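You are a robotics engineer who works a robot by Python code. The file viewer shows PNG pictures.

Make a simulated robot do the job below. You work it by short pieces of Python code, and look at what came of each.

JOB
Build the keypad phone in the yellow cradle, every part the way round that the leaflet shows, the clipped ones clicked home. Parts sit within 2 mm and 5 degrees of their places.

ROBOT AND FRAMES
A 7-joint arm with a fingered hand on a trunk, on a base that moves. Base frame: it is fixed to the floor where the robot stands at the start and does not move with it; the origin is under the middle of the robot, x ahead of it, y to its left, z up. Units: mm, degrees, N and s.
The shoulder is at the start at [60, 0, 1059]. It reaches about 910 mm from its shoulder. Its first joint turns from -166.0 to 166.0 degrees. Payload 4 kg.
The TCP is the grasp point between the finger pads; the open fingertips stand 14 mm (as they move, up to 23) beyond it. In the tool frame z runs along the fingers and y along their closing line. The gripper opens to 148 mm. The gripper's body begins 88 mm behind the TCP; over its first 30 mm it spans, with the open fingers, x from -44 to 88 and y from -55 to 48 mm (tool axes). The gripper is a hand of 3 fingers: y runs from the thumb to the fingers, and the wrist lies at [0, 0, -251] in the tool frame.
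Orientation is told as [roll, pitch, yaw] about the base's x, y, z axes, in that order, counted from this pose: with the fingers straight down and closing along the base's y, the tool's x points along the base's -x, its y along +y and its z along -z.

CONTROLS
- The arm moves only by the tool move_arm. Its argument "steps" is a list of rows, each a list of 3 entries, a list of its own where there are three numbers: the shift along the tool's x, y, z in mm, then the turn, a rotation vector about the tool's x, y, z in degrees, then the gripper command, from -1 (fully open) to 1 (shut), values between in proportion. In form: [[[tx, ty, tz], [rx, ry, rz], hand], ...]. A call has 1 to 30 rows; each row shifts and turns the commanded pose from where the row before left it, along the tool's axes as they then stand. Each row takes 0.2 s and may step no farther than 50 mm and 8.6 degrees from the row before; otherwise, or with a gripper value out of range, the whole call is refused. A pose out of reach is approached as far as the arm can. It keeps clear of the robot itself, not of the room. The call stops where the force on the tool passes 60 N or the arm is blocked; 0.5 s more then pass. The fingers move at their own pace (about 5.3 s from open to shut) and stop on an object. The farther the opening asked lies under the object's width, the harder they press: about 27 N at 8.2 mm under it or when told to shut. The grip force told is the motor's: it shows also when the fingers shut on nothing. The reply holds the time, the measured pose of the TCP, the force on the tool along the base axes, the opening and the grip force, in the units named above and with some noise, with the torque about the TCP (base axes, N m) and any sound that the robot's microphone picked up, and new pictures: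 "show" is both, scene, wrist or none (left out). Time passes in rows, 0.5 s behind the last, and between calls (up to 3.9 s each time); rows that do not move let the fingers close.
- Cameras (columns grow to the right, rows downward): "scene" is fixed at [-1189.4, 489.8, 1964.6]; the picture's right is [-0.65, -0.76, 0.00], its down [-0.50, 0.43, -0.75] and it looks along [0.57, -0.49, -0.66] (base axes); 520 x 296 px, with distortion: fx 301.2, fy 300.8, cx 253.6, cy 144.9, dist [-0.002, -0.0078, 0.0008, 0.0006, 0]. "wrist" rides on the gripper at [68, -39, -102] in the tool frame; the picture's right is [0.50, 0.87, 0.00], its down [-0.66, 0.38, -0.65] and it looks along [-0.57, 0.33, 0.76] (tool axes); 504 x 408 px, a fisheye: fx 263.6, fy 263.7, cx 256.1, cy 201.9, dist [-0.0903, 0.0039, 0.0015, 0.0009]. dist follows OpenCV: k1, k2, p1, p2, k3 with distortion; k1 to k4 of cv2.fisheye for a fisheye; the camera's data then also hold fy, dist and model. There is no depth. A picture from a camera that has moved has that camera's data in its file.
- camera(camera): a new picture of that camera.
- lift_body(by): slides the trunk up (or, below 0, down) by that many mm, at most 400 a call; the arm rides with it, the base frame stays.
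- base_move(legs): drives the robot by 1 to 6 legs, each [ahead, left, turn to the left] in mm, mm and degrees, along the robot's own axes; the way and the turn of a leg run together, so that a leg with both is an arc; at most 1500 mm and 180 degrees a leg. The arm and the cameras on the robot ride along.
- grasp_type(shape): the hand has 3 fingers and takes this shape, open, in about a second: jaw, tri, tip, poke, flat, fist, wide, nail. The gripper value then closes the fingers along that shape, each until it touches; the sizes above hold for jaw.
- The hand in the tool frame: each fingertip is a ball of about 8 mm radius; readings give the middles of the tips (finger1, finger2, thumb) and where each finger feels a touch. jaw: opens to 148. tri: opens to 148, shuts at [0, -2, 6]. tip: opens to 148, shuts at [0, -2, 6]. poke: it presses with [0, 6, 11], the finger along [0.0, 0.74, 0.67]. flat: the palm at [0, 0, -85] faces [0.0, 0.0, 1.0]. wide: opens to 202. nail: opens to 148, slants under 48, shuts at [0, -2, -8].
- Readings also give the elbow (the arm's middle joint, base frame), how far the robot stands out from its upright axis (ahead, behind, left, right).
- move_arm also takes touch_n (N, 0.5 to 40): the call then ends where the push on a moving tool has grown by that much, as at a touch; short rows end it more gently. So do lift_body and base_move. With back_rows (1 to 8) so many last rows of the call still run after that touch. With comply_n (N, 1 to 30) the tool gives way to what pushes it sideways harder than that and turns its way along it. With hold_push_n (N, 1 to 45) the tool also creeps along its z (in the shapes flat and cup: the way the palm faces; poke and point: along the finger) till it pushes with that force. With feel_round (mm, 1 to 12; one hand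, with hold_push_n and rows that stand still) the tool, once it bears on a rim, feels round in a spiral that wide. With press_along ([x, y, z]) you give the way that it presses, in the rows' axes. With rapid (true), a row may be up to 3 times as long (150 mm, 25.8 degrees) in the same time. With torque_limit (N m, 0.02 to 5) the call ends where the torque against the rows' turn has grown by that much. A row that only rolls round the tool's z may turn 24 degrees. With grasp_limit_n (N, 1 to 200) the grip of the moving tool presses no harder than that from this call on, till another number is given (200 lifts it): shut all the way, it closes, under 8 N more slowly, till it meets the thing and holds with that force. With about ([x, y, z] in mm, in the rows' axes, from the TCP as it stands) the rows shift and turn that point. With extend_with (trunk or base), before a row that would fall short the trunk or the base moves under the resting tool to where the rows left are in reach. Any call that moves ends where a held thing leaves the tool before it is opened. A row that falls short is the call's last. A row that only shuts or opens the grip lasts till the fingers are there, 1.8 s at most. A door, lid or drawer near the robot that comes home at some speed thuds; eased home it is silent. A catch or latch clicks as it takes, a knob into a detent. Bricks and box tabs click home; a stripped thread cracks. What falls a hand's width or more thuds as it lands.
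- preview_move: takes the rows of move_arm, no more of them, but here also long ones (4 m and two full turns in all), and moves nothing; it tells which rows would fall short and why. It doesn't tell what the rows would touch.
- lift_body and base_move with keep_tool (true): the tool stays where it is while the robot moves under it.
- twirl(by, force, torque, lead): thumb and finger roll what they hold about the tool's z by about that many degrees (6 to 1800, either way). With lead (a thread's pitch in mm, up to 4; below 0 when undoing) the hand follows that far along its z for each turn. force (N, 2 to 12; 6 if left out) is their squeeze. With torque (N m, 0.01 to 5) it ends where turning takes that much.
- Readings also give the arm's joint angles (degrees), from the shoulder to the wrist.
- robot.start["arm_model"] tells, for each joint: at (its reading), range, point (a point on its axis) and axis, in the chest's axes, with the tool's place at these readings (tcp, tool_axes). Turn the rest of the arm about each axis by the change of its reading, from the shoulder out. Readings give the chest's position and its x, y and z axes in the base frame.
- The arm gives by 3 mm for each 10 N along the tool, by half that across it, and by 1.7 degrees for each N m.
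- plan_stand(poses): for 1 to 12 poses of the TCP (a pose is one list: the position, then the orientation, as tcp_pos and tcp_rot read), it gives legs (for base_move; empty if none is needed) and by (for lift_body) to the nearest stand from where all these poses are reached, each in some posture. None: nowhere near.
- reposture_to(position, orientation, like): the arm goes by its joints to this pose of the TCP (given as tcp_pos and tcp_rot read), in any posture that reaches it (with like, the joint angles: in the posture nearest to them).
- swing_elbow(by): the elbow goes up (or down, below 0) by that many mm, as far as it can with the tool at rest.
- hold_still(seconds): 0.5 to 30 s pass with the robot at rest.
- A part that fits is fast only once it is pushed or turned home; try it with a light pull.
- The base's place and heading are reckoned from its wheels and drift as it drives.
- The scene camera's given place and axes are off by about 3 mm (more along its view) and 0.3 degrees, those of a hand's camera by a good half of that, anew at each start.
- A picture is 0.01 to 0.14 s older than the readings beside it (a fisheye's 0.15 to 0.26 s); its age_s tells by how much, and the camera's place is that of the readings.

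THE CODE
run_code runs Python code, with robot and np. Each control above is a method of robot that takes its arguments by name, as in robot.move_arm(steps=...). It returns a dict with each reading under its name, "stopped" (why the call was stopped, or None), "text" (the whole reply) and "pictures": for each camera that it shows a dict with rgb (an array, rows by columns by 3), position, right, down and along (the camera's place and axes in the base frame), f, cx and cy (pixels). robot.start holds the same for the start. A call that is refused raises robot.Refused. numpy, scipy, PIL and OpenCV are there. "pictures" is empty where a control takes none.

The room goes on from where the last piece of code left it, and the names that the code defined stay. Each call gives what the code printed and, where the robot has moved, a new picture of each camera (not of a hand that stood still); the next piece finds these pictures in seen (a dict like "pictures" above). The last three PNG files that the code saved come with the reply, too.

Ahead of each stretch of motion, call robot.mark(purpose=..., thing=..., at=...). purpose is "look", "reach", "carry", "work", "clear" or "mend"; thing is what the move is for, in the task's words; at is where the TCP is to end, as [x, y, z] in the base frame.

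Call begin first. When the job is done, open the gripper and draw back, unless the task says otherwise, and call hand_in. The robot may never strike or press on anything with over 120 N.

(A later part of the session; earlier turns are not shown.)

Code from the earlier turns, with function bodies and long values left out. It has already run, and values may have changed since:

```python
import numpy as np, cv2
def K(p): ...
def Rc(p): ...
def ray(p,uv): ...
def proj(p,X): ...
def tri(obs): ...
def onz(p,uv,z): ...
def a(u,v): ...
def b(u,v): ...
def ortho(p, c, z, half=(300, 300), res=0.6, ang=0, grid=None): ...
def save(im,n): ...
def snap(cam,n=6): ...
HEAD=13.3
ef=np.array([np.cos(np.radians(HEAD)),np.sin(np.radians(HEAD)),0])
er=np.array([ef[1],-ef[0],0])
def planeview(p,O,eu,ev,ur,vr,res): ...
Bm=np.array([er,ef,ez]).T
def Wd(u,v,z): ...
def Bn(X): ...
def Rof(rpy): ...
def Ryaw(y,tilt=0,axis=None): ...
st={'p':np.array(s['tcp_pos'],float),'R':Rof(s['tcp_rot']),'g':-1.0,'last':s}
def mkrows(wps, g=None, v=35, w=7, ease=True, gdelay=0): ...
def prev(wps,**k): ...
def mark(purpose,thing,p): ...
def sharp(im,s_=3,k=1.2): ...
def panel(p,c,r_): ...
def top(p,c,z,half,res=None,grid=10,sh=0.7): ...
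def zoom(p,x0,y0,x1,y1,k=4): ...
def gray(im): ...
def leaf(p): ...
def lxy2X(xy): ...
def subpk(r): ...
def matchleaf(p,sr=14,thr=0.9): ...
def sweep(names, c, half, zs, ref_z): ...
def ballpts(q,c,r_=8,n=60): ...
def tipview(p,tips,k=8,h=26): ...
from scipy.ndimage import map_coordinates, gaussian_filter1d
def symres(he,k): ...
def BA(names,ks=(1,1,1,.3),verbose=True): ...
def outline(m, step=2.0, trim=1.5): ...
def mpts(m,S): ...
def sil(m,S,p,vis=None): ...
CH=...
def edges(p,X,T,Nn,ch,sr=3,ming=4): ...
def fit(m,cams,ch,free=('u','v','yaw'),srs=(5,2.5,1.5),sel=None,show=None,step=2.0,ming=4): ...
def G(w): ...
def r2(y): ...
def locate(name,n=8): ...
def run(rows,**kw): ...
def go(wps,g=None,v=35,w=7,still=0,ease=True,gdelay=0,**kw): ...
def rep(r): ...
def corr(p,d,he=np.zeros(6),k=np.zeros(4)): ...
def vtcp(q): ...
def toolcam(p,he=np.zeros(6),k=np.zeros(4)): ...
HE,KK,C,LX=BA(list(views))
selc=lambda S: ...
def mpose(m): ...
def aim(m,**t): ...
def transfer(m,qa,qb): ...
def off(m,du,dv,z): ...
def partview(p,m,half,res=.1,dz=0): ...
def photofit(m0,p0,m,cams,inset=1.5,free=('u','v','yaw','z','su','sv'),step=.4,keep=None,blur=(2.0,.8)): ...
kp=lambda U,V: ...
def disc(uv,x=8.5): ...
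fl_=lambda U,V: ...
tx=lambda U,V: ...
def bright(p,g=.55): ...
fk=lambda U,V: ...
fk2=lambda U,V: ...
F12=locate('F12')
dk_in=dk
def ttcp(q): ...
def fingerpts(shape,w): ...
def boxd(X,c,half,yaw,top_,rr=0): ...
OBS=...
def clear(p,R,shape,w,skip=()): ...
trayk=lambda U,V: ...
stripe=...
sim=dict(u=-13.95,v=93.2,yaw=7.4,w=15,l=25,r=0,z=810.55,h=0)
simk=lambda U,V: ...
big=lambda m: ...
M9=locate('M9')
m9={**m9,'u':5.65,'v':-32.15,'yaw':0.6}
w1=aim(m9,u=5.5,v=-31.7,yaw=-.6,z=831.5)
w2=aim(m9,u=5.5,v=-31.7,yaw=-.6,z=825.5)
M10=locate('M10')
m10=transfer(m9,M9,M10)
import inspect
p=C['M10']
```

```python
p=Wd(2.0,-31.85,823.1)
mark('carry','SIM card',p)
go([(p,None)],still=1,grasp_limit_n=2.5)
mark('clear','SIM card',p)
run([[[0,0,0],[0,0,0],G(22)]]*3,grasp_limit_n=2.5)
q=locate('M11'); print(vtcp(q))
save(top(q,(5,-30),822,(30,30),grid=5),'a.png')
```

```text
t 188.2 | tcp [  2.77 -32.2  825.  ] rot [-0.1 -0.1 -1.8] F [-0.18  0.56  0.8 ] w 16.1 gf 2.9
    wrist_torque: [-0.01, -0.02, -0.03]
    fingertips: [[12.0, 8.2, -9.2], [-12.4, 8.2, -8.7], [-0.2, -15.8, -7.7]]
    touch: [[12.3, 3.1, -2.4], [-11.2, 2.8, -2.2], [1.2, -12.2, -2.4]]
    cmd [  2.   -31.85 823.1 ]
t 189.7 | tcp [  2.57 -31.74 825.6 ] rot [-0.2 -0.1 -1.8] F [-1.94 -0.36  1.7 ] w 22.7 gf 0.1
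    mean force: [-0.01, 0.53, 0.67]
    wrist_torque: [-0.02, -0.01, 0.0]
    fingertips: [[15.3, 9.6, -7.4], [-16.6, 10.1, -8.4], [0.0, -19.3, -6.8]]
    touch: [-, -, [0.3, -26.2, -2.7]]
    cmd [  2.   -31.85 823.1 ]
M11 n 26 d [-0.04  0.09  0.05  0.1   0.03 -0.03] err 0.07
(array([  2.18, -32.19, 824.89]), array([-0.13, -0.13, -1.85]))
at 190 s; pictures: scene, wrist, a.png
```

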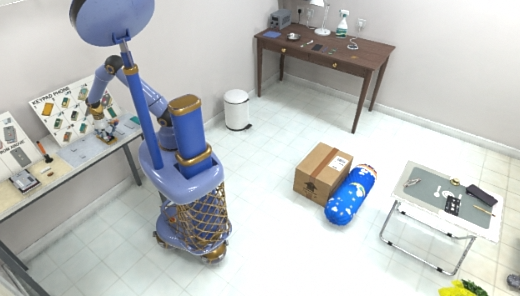

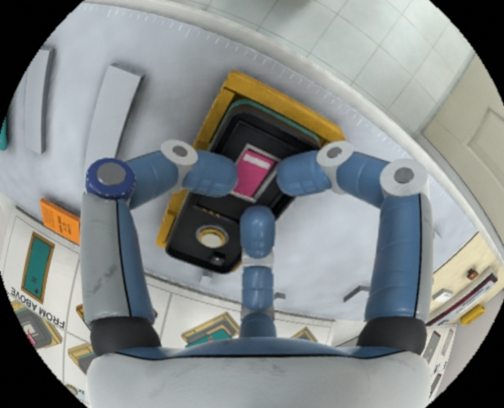

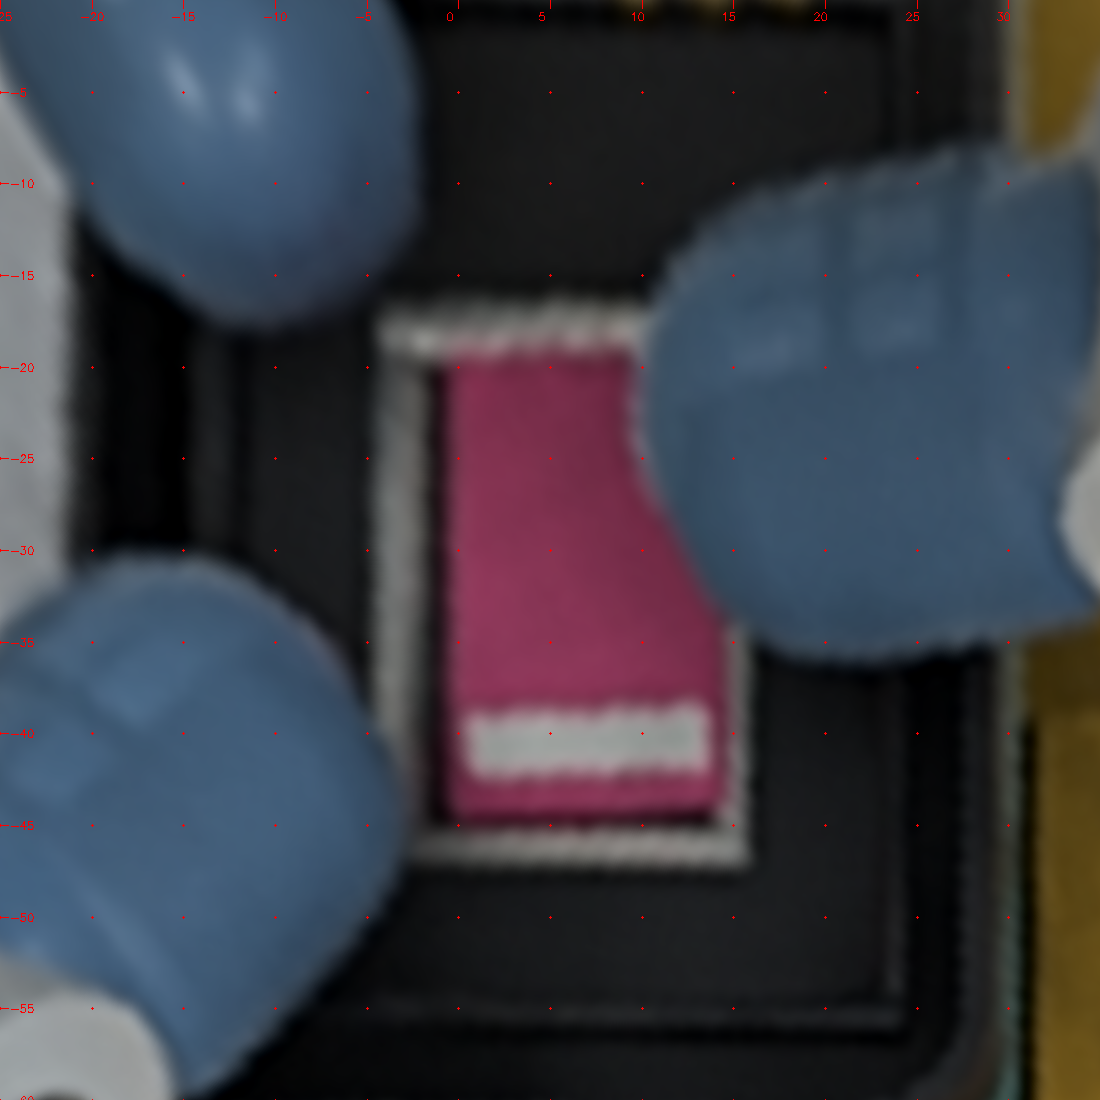

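```python
p=Wd(2.0,-31.85,850)
mark('clear','SIM card',p)
go([(p,None)],v=12,still=2,grasp_limit_n=2.5)
q=locate('M12'); print(vtcp(q))
save(top(q,(5,-30),822,(30,30),grid=5),'a.png')
```

```text
t 191.0 | tcp [  2.17 -31.24 852.5 ] rot [-0.1 -0.1 -1.8] F [ 0.05 -0.22 -0.1 ] w 22.1 gf 0.1
    mean force: [0.09, 0.26, -0.17]
    wrist_torque: [-0.03, -0.01, -0.01]
    fingertips: [[15.3, 9.6, -7.4], [-16.6, 10.1, -8.4], [0.0, -19.3, -6.8]]
    cmd [  2.   -31.85 850.  ]
M12 n 36 d [-0.28  0.05  0.67  0.08 -0.08 -0.  ] err 0.09
(array([  1.86, -31.81, 852.28]), array([-0.05, -0.19, -1.85]))
at 191 s; pictures: scene, wrist, a.png
```

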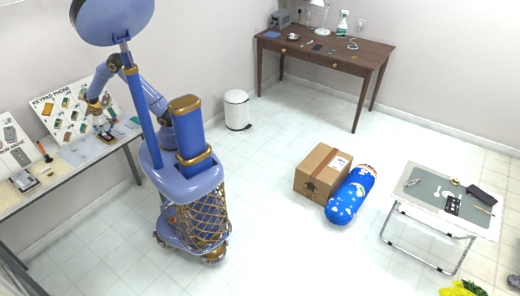

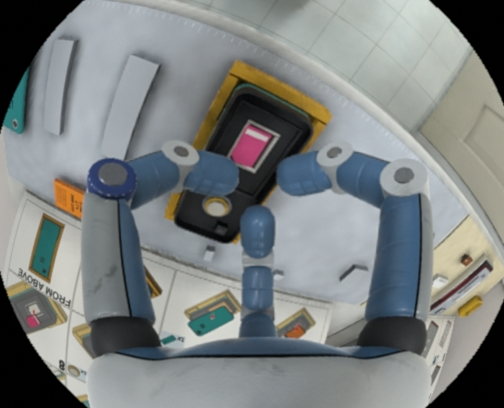

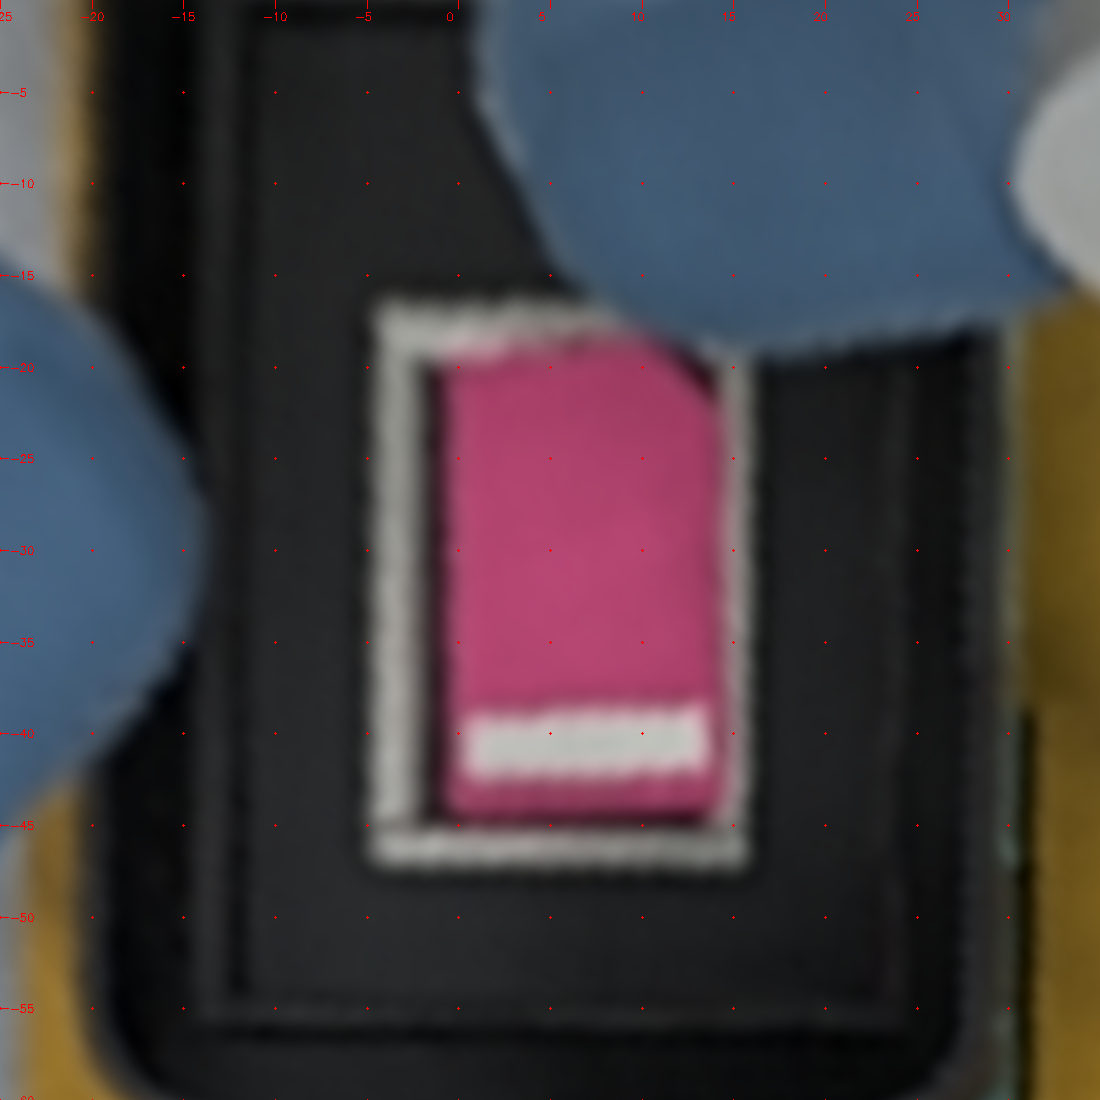

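```python
print(sim,stripe,m10,dk_in,sep='\n')
dk12=photofit(dk_in,F12,dk_in,[C['M12']],inset=8,keep=trayk,free=('u','v','yaw','z')) if False else None
s0={**stripe,'u':7.0,'v':-40.6,'z':822.3,'yaw':0,'su':0,'sv':0}
s1=fit(s0,[C['M11'],C['M12']],'lum',free=('u','v','yaw','z','su'),srs=(2.5,1.5),step=.5,show='a.png')
c0={**sim,'u':6.8,'v':-31.8,'z':822.3,'yaw':0,'su':0,'sv':0}
c1=fit(c0,[C['M12']],'pink',free=('u','v','yaw','su'),srs=(2.5,1.5),step=.5,sel=lambda S:~((S[:,0]>2)&(S[:,1]>7)),show='b.png')
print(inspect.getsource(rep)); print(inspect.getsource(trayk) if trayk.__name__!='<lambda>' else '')
save(top(F12,(5,-30),822,(30,30),grid=5),'c.png')
```

```text
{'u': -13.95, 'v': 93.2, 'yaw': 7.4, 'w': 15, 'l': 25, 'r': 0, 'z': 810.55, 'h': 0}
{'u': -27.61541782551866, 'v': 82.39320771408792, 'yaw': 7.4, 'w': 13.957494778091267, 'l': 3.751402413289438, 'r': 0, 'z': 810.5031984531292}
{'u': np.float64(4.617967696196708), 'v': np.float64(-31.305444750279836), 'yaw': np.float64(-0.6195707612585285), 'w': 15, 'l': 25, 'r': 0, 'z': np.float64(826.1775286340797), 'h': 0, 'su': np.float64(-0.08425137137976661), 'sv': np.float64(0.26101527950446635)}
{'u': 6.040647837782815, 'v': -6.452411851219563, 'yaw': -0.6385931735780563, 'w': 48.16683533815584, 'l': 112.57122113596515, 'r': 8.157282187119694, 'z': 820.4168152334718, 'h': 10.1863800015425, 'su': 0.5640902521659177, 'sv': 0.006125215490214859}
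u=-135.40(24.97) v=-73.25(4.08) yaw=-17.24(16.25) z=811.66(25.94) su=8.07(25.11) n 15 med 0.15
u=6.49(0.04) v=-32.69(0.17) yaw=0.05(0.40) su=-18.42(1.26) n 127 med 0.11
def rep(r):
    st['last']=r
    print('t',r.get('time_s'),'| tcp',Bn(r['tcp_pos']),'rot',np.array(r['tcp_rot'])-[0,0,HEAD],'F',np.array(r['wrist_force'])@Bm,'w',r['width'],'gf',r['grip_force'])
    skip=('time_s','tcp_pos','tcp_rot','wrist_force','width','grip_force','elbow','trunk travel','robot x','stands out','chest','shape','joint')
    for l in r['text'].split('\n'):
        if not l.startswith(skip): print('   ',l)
at 191 s; pictures: a.png, b.png, c.png
```

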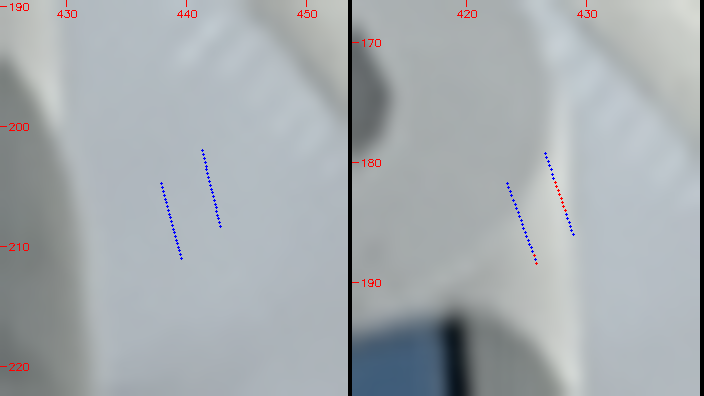

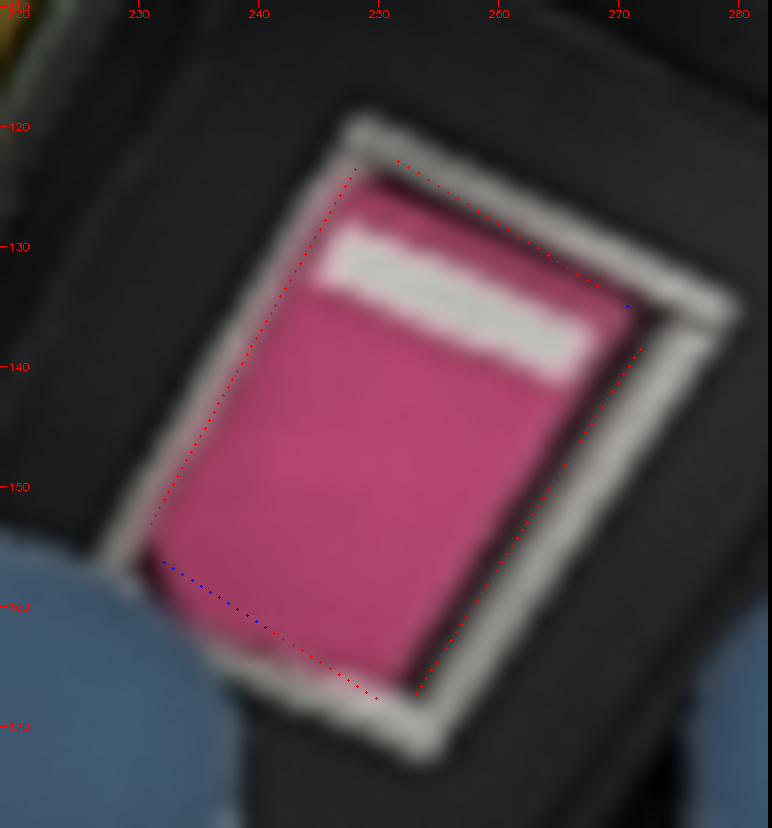

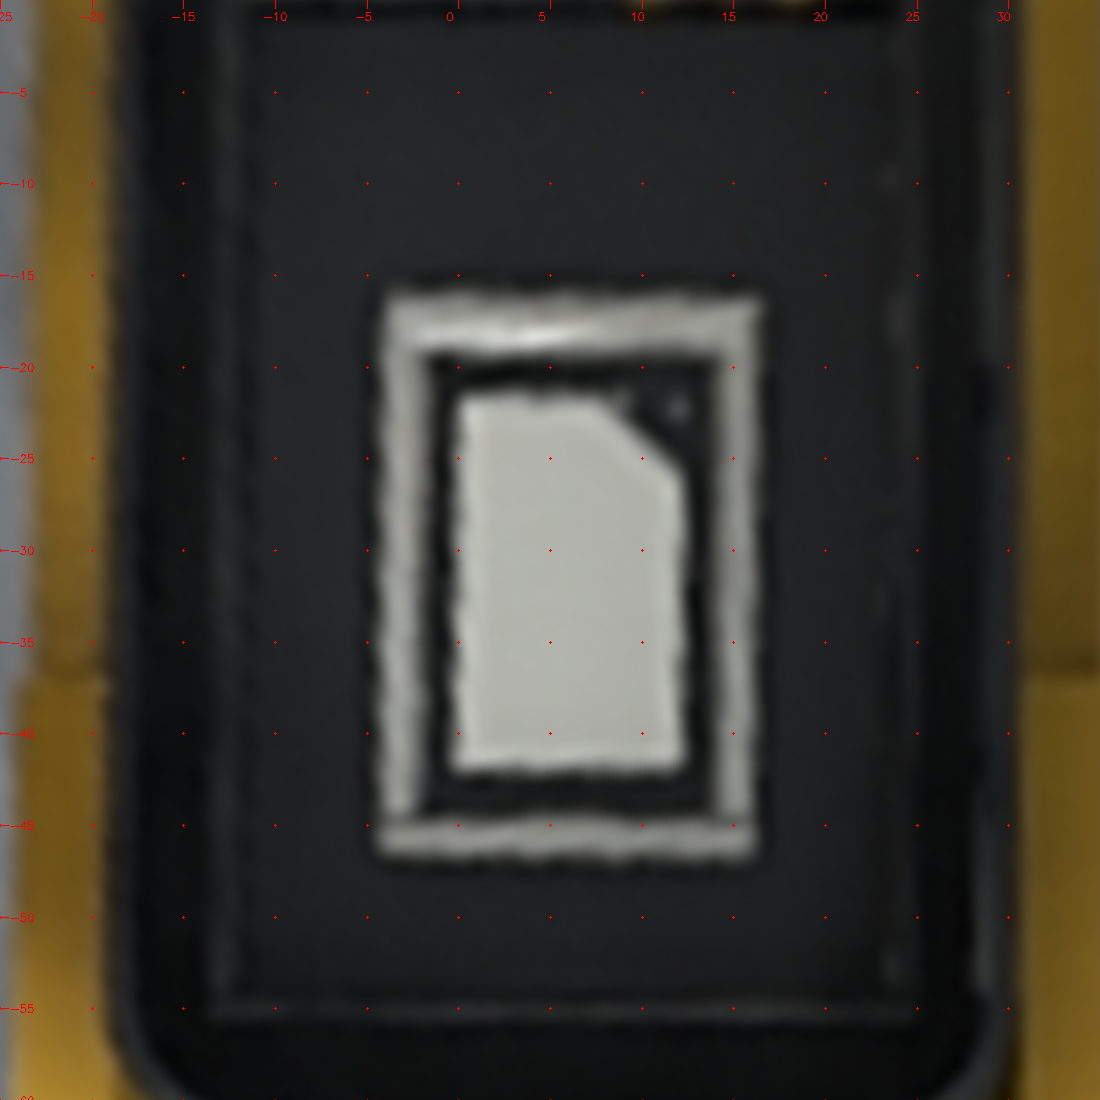

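```python
def prof(p,z,us,vs,ch='lum'):
    U,V=np.meshgrid(us,vs); X=Wd(0,0,z)+np.outer(U.ravel(),er)+np.outer(V.ravel(),ef); uv=proj(p,X)
    return map_coordinates(p['rgb']@(CH[ch] if isinstance(ch,str) else np.array(ch,float)),[uv[:,1],uv[:,0]],order=3,mode='nearest').reshape(U.shape)
for n in('M11','M12'):
    p=C[n]; c=Bn(p['position'])
    us=np.arange(2,12.1,.25); vs=np.arange(-43.4,-37,.1); I=prof(p,822,us,vs,(0,1,0)); I=np.clip(I-90,0,None); cv_=(I*vs[:,None]).sum(0)/I.sum(0)
    a=np.polyfit(us-7,cv_,1)
    vs=np.arange(-48.5,-44.6,.1); us=np.arange(0,13,.25); I=prof(p,822,us,vs,(0,1,0)); I=np.clip(I-60,0,None); b=np.polyfit(us-7,(I*vs[:,None]).sum(0)/I.sum(0),1)
    vs=np.arange(-37,-21,.25); us=np.arange(-1.6,1.5,.1); I=prof(p,822,us,vs,(1,-1,0)); I=np.clip(np.gradient(I,axis=1),0,None)**2; l=np.polyfit(vs+30,(I*us).sum(1)/I.sum(1),1)
    sk=np.degrees(a[0])+np.degrees(l[0]); tn=(-40.6-c[1])/(c[2]-822)
    print(n,'stripe',np.degrees(a[0]),a[1],'tray',np.degrees(b[0]),b[1],'left edge yaw',-np.degrees(l[0]),l[1],'tilt',sk/tn, 'cam',c)
```

```text
M11 stripe 1.943866616114395 -40.46051802149925 tray -0.12965717493080223 -46.167267074098 left edge yaw 0.10364529779244654 -0.5112168592257132 tilt 3.3290121900863627 cam [ 38.53 -99.14 927.91]
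M12 stripe 2.0078958946683607 -40.52908550188324 tray -0.35357133504017685 -46.21626481139359 left edge yaw 0.34159938125428174 -0.5465396941721677 tilt 3.8078810947463233 cam [ 38.34 -98.88 955.18]
at 191 s; pictures: none, as the robot has not moved
```

```python
R=Ryaw(-1.8,4,ef)
mark('mend','SIM card',Wd(2.3,-31.9,822))
go([(Wd(2.3,-31.9,825),R)],g=G(2),v=7,still=2,grasp_limit_n=2.5)
q=locate('M13'); print(vtcp(q))
go([(Wd(2.3,-31.9,819),None)],v=0.5,ease=False,touch_n=1.2,grasp_limit_n=2.5)
q=locate('M14'); print(vtcp(q))
save(top(q,(5,-30),822,(30,30),grid=5),'a.png')
```

```text
t 192.5 | tcp [  1.91 -31.9  828.2 ] rot [ 3.9 -0.1 -1.8] F [-0.3  -0.85  0.3 ] w 0.1 gf 2.7
    mean force: [-0.05, 0.21, -0.23]
    wrist_torque: [0.0, 0.02, 0.0]
    fingertips: [[5.4, 3.5, -6.9], [-6.8, 4.2, -8.0], [-0.6, -7.8, -8.0]]
    cmd [  2.3 -31.9 825. ]
M13 n 25 d [-0.64 -0.07 -0.16 -0.    0.07  0.01] err 0.11
(array([  1.9 , -32.55, 826.89]), array([ 3.88, -0.19, -1.91]))
t 194.4 | tcp [  2.16 -32.16 823.4 ] rot [ 3.8 -0.2 -1.8] F [-0.61  0.04  1.2 ] w 0.1 gf 3.0
    wrist_torque: [0.02, -0.02, 0.03]
    fingertips: [[5.4, 3.5, -6.9], [-6.8, 4.2, -8.0], [-0.6, -7.8, -8.0]]
    touch: [-, -, [-0.3, -27.6, -4.6]]
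    stopped in row 7: the force on the tool changed by as much as was asked; the commanded pose now lies on the row's line, as far along as the tool got
    cmd [  2.3 -31.9 823.4]
M14 n 24 d [-0.31  0.3   0.06 -0.03 -0.01  0.07] err 0.1
(array([  1.75, -32.22, 824.25]), array([ 3.87, -0.27, -1.86]))
at 194 s; pictures: scene, wrist, a.png
```

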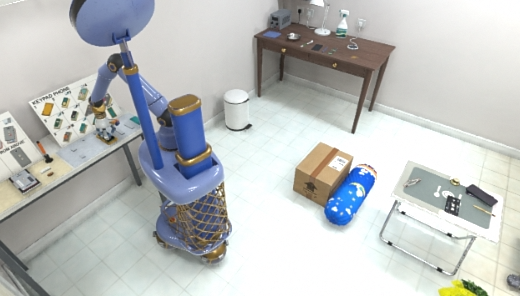

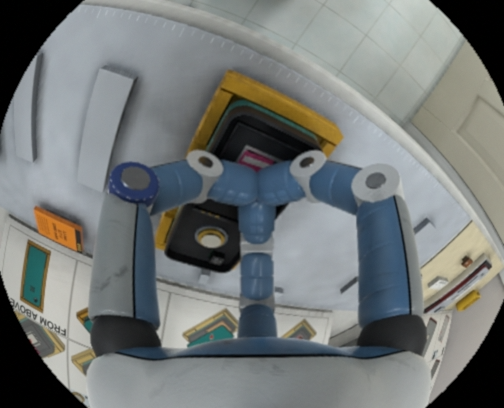

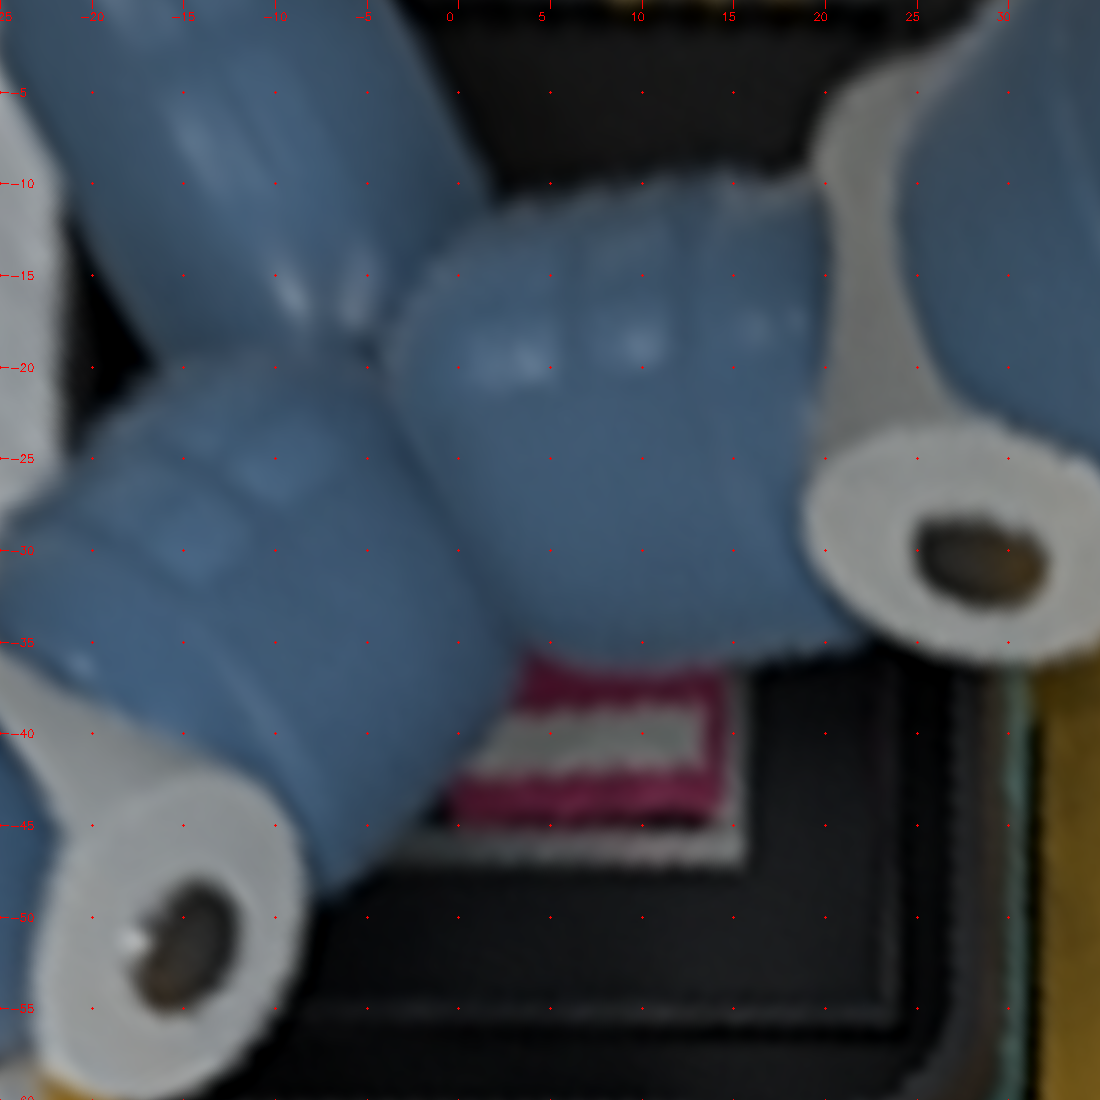

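```python
R=Ryaw(-1.8,-5,ef)
mark('mend','SIM card',Wd(9.3,-31.4,822))
go([(Wd(9.3,-31.4,823.6),R)],v=3,w=3,still=1,grasp_limit_n=2.5)
go([(Wd(9.3,-31.4,818),None)],v=0.5,ease=False,touch_n=1.5,grasp_limit_n=2.5)
q=locate('M15'); print(vtcp(q))
save(top(q,(5,-30),822,(30,30),grid=5),'a.png')
```

```text
t 195.7 | tcp [  9.76 -30.87 823.9 ] rot [-5.  -0.5 -1.8] F [ 0.78 -0.18  0.1 ] w 0.1 gf 1.9
    wrist_torque: [-0.01, 0.02, -0.02]
    fingertips: [[6.1, 4.5, -8.5], [-6.8, 4.2, -8.0], [-0.6, -7.8, -8.0]]
    cmd [  9.3 -31.4 823.6]
t 197.4 | tcp [  9.31 -31.49 822.  ] rot [-5.  -0.5 -1.8] F [ 0.03 -0.31  2.1 ] w 0.1 gf 2.5
    wrist_torque: [0.01, -0.02, -0.01]
    fingertips: [[6.1, 4.5, -8.5], [-6.8, 4.2, -8.0], [-0.6, -7.8, -8.0]]
    stopped in row 6: the force on the tool changed by as much as was asked; the commanded pose now lies on the row's line, as far along as the tool got
    cmd [  9.3 -31.4 822. ]
M15 n 28 d [-0.59 -0.09  0.37 -0.01 -0.01 -0.03] err 0.11
(array([  8.97, -31.78, 823.03]), array([-4.9 , -0.49, -1.83]))
at 197 s; pictures: scene, wrist, a.png
```

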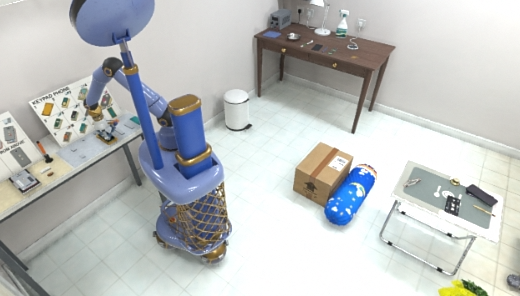

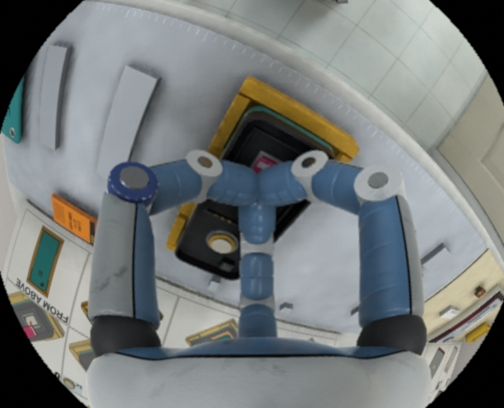

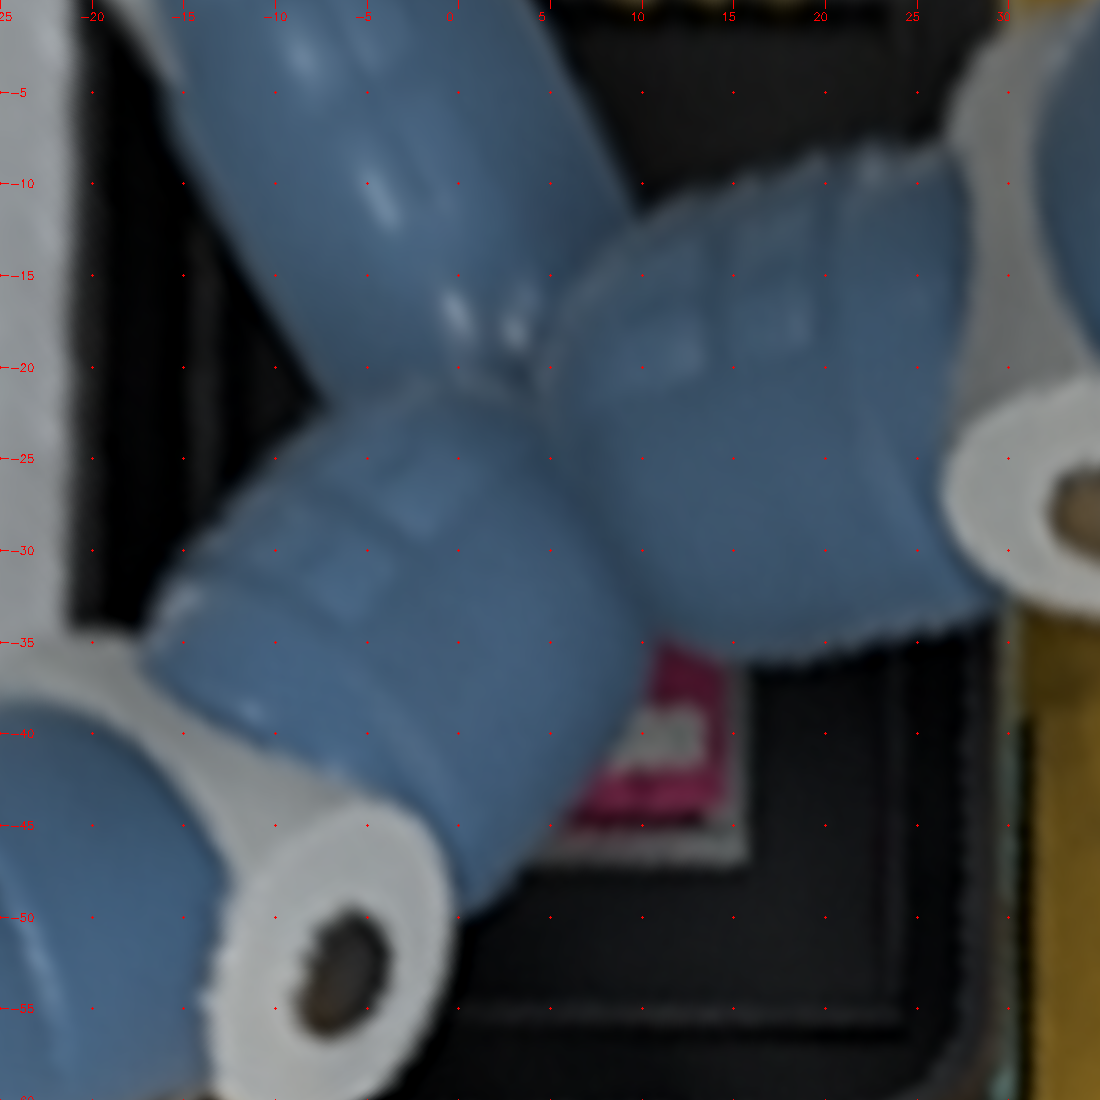

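```python
mark('mend','SIM card',Wd(6.3,-31.4,821.5))
go([(Wd(9.3,-31.4,820.1),None),(Wd(6.3,-31.4,819.9),None)],v=0.8,ease=False,still=2,grasp_limit_n=2.5)
q=locate('M16'); print(vtcp(q))
save(top(q,(5,-30),822,(30,30),grid=5),'a.png')
```

```text
t 199.2 | tcp [  7.6  -30.46 821.6 ] rot [-4.9 -0.5 -1.8] F [ 1.39 -0.22  6.6 ] w 0.1 gf 2.4
    mean force: [-0.34, -1.78, 7.07]
    wrist_torque: [0.04, 0.02, 0.04]
    fingertips: [[4.8, 2.7, -8.2], [-6.8, 4.2, -8.0], [-0.6, -7.8, -8.0]]
    touch: [[3.1, 1.7, -3.4], -, -]
    cmd [  6.3 -31.4 819.9]
M16 n 29 d [-0.78  0.12  0.85  0.1  -0.05 -0.02] err 0.13
(array([  6.81, -31.53, 822.42]), array([-4.88, -0.54, -1.8 ]))
at 199 s; pictures: scene, wrist, a.png
```

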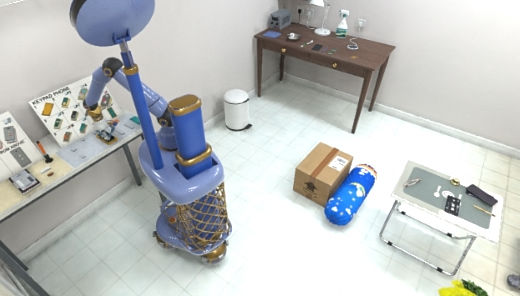

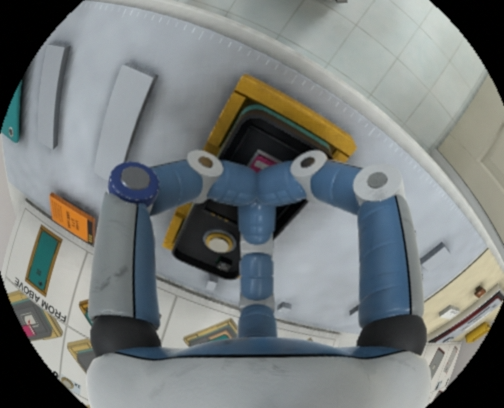

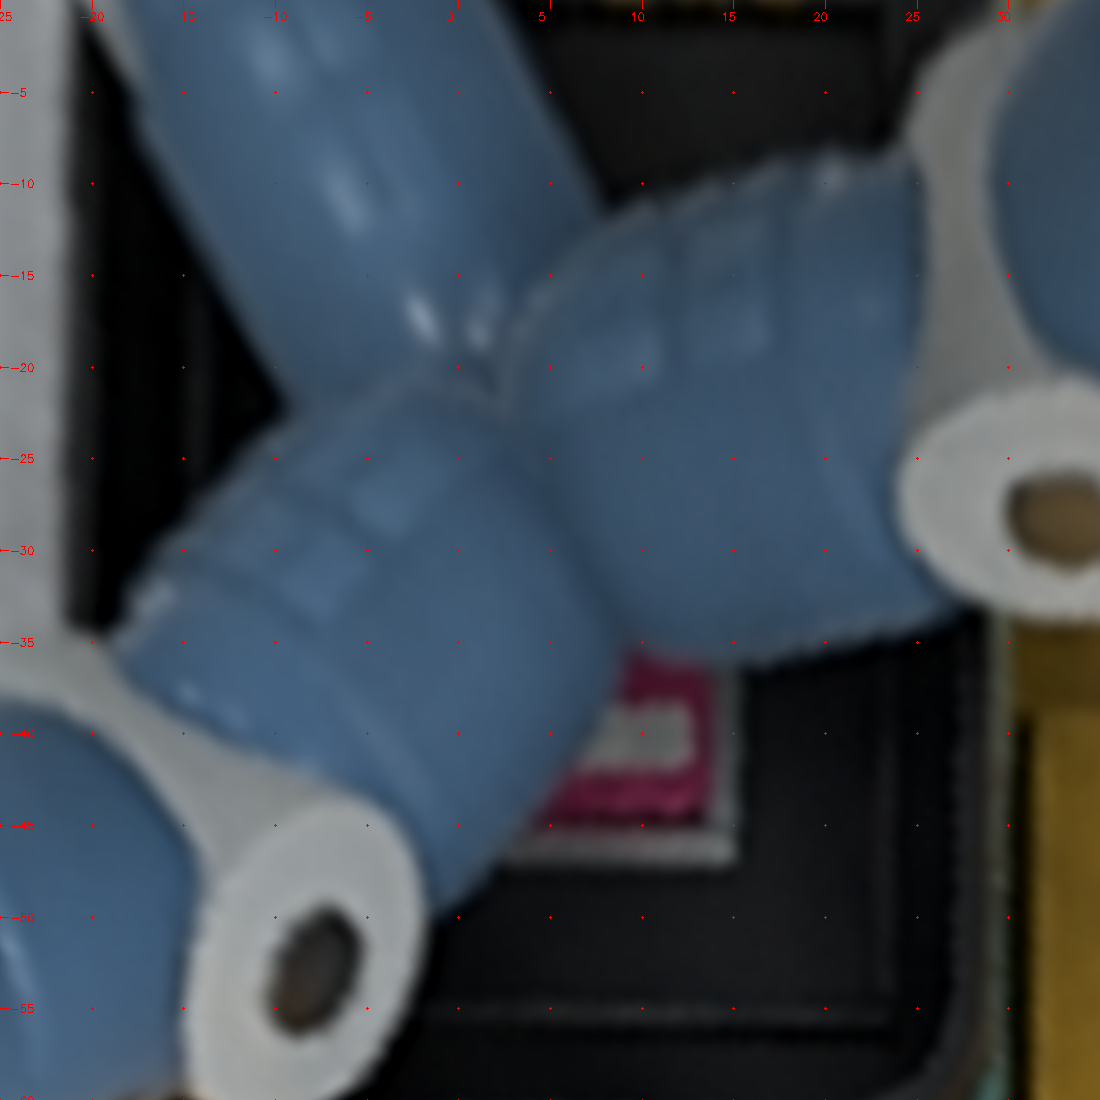

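```python
ims=[top(C[n],(10,-42),822,(8,8),res=0.03,grid=2) for n in('M14','M15','M16')]
save(np.clip(np.hstack(ims)*1.8,0,255).astype(np.uint8),'a.png'); print(HEAD,np.array([.04,.02,.04])@Bm)
```

```text
13.3 [-0.01  0.04  0.04]
at 199 s; pictures: a.png
```

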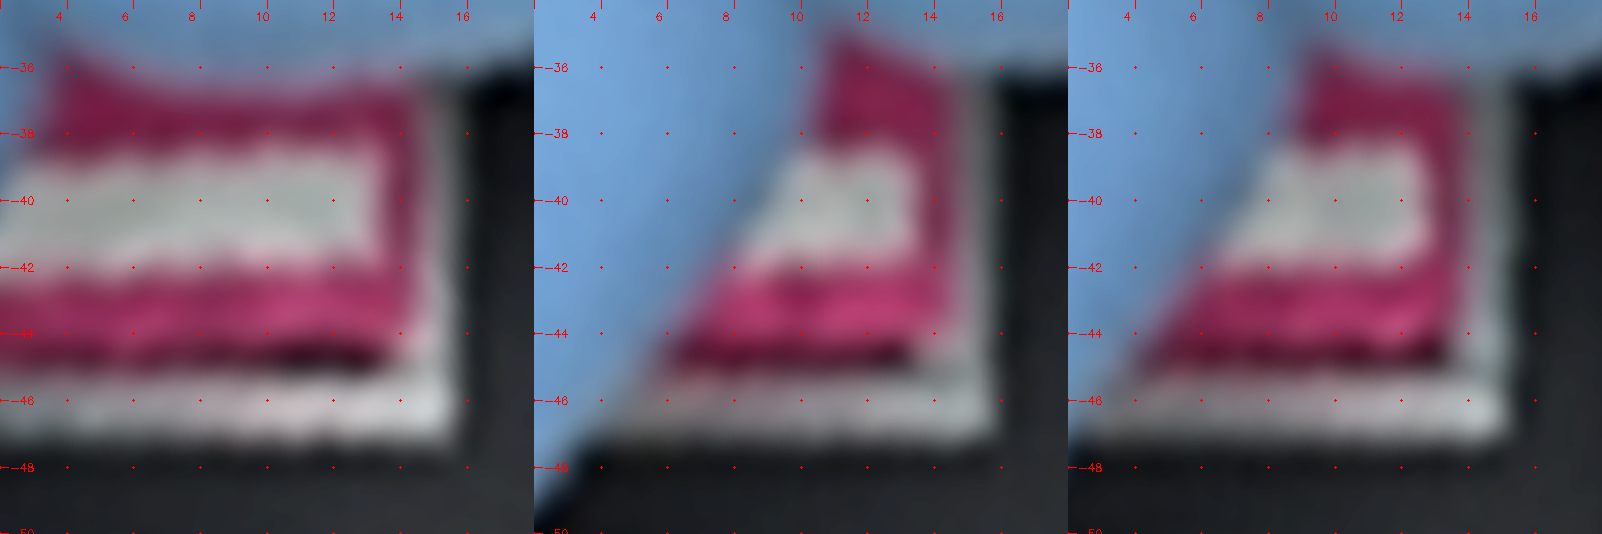

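```python
p=Wd(3,-31.7,850); R=Ryaw(-1.0)
mark('clear','SIM card',p)
go([(Wd(6.3,-31.4,826),None),(p,R)],v=10,still=2,grasp_limit_n=2.5)
q=locate('M17'); print(vtcp(q))
save(top(q,(5,-30),822,(22,22),grid=5),'a.png')
def simcheck(n,du=0):
    p=C[n]; c=Bn(p['position'])
    us=np.arange(2,11.1,.25)+du; vs=np.arange(-43.4,-37,.1); I=prof(p,822,us,vs,(0,1,0)); I=np.clip(I-90,0,None); cv_=(I*vs[:,None]).sum(0)/I.sum(0)
    a=np.polyfit(us-7,cv_,1)
    vs=np.arange(-48.5,-44.6,.1); us=np.arange(0,13,.25); I=prof(p,822,us,vs,(0,1,0)); I=np.clip(I-60,0,None); b=np.polyfit(us-7,(I*vs[:,None]).sum(0)/I.sum(0),1)
    vs=np.arange(-37,-21,.25); us=np.arange(-4,1.5,.1); I=prof(p,822,us,vs,(1,-1,0)); I=np.clip(np.gradient(I,axis=1),0,None)**2; l=np.polyfit(vs+30,(I*us).sum(1)/I.sum(1),1)
    us=np.arange(-7,-3.6,.1); I=prof(p,822,us,vs,(0,1,0)); I=np.clip(np.gradient(I,axis=1),0,None)**2; t=np.polyfit(vs+30,(I*us).sum(1)/I.sum(1),1)
    sk=np.degrees(a[0])+np.degrees(l[0]); tn=(-40.6-c[1])/(c[2]-822)
    print(n,'stripe %.2f %.2f tray %.2f %.2f | left edge yaw %.2f u %.2f tray left yaw %.2f u %.2f gap %.2f | tilt %.1f'%(np.degrees(a[0]),a[1],np.degrees(b[0]),b[1],-np.degrees(l[0]),l[1],-np.degrees(t[0]),t[1],l[1]-t[1],sk/tn))
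simcheck('M12'); simcheck('M17',-1)
```

```text
t 200.7 | tcp [  2.64 -31.86 850.5 ] rot [-0.3 -0.1 -1. ] F [-0.41 -0.42 -0.3 ] w 0.1 gf 2.5
    mean force: [0.17, 0.27, 0.3]
    wrist_torque: [0.01, 0.0, -0.04]
    fingertips: [[6.6, 3.4, -7.2], [-6.8, 4.2, -8.0], [-0.6, -7.8, -8.0]]
    cmd [  3.  -31.7 850. ]
M17 n 37 d [-0.1   0.03  0.22  0.04 -0.02 -0.03] err 0.1
(array([  2.78, -32.03, 850.77]), array([-0.17, -0.15, -0.92]))
M12 stripe 2.11 -40.53 tray -0.35 -46.22 | left edge yaw 0.42 u -0.61 tray left yaw -0.57 u -4.62 gap 4.01 | tilt 3.9
M17 stripe 2.24 -40.36 tray -0.80 -46.12 | left edge yaw 0.37 u -1.58 tray left yaw -1.62 u -5.37 gap 3.79 | tilt 4.3
at 201 s; pictures: scene, wrist, a.png
```

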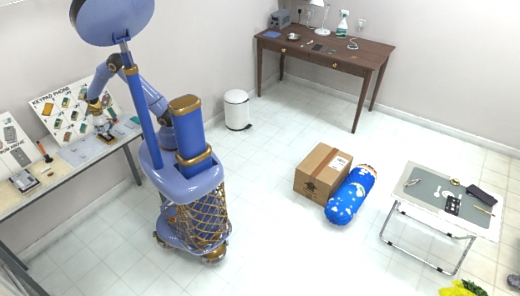

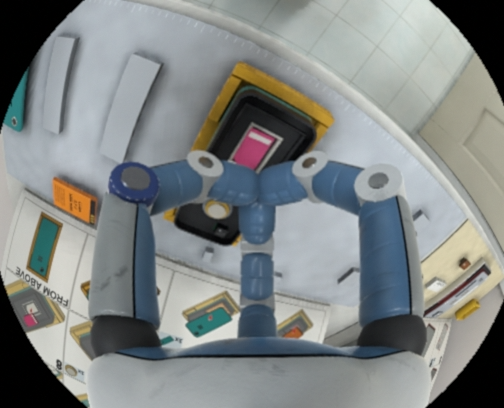

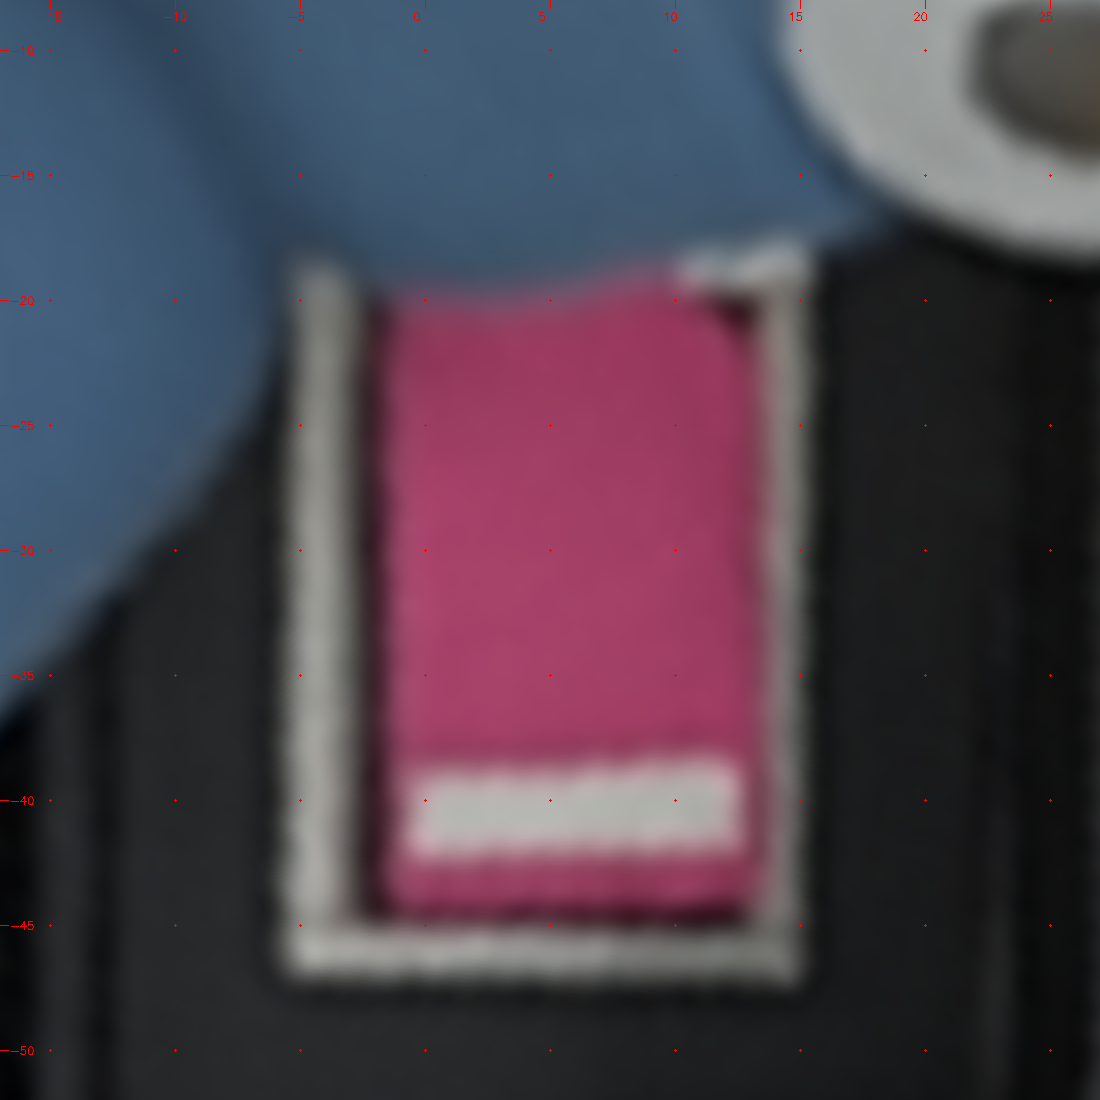

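```python
for n in ['F10','F11','F12','S8','S9','S10','S11','S12','S13','M7','M8','M9','M1']:
    print(n,Bn(C[n]['position']).round(0),end='; ')
ims=[np.clip((top(C[n],(6,-31),821.5,(14,19),res=0.065,grid=5)/255.)**.7*300,0,255).astype(np.uint8) for n in('F12','S8','S9','S10','S11','S13','M12','M17')]
save(np.vstack([np.hstack(ims[:4]),np.hstack(ims[4:])]),'a.png')
```

```text
F10 [  6. -85. 939.]; F11 [  6. -85. 939.]; F12 [ 13. -83. 954.]; S8 [ 12. -58. 934.]; S9 [ 12. -58. 928.]; S10 [ 13. -57. 928.]; S11 [ 12. -57. 947.]; S12 [ 14. -57. 930.]; S13 [ 10. -49. 954.]; M7 [ 27.  30. 911.]; M8 [ 26.  30. 916.]; M9 [ 40. -99. 934.]; M1 [ -4.  19. 929.];
at 201 s; pictures: a.png
```

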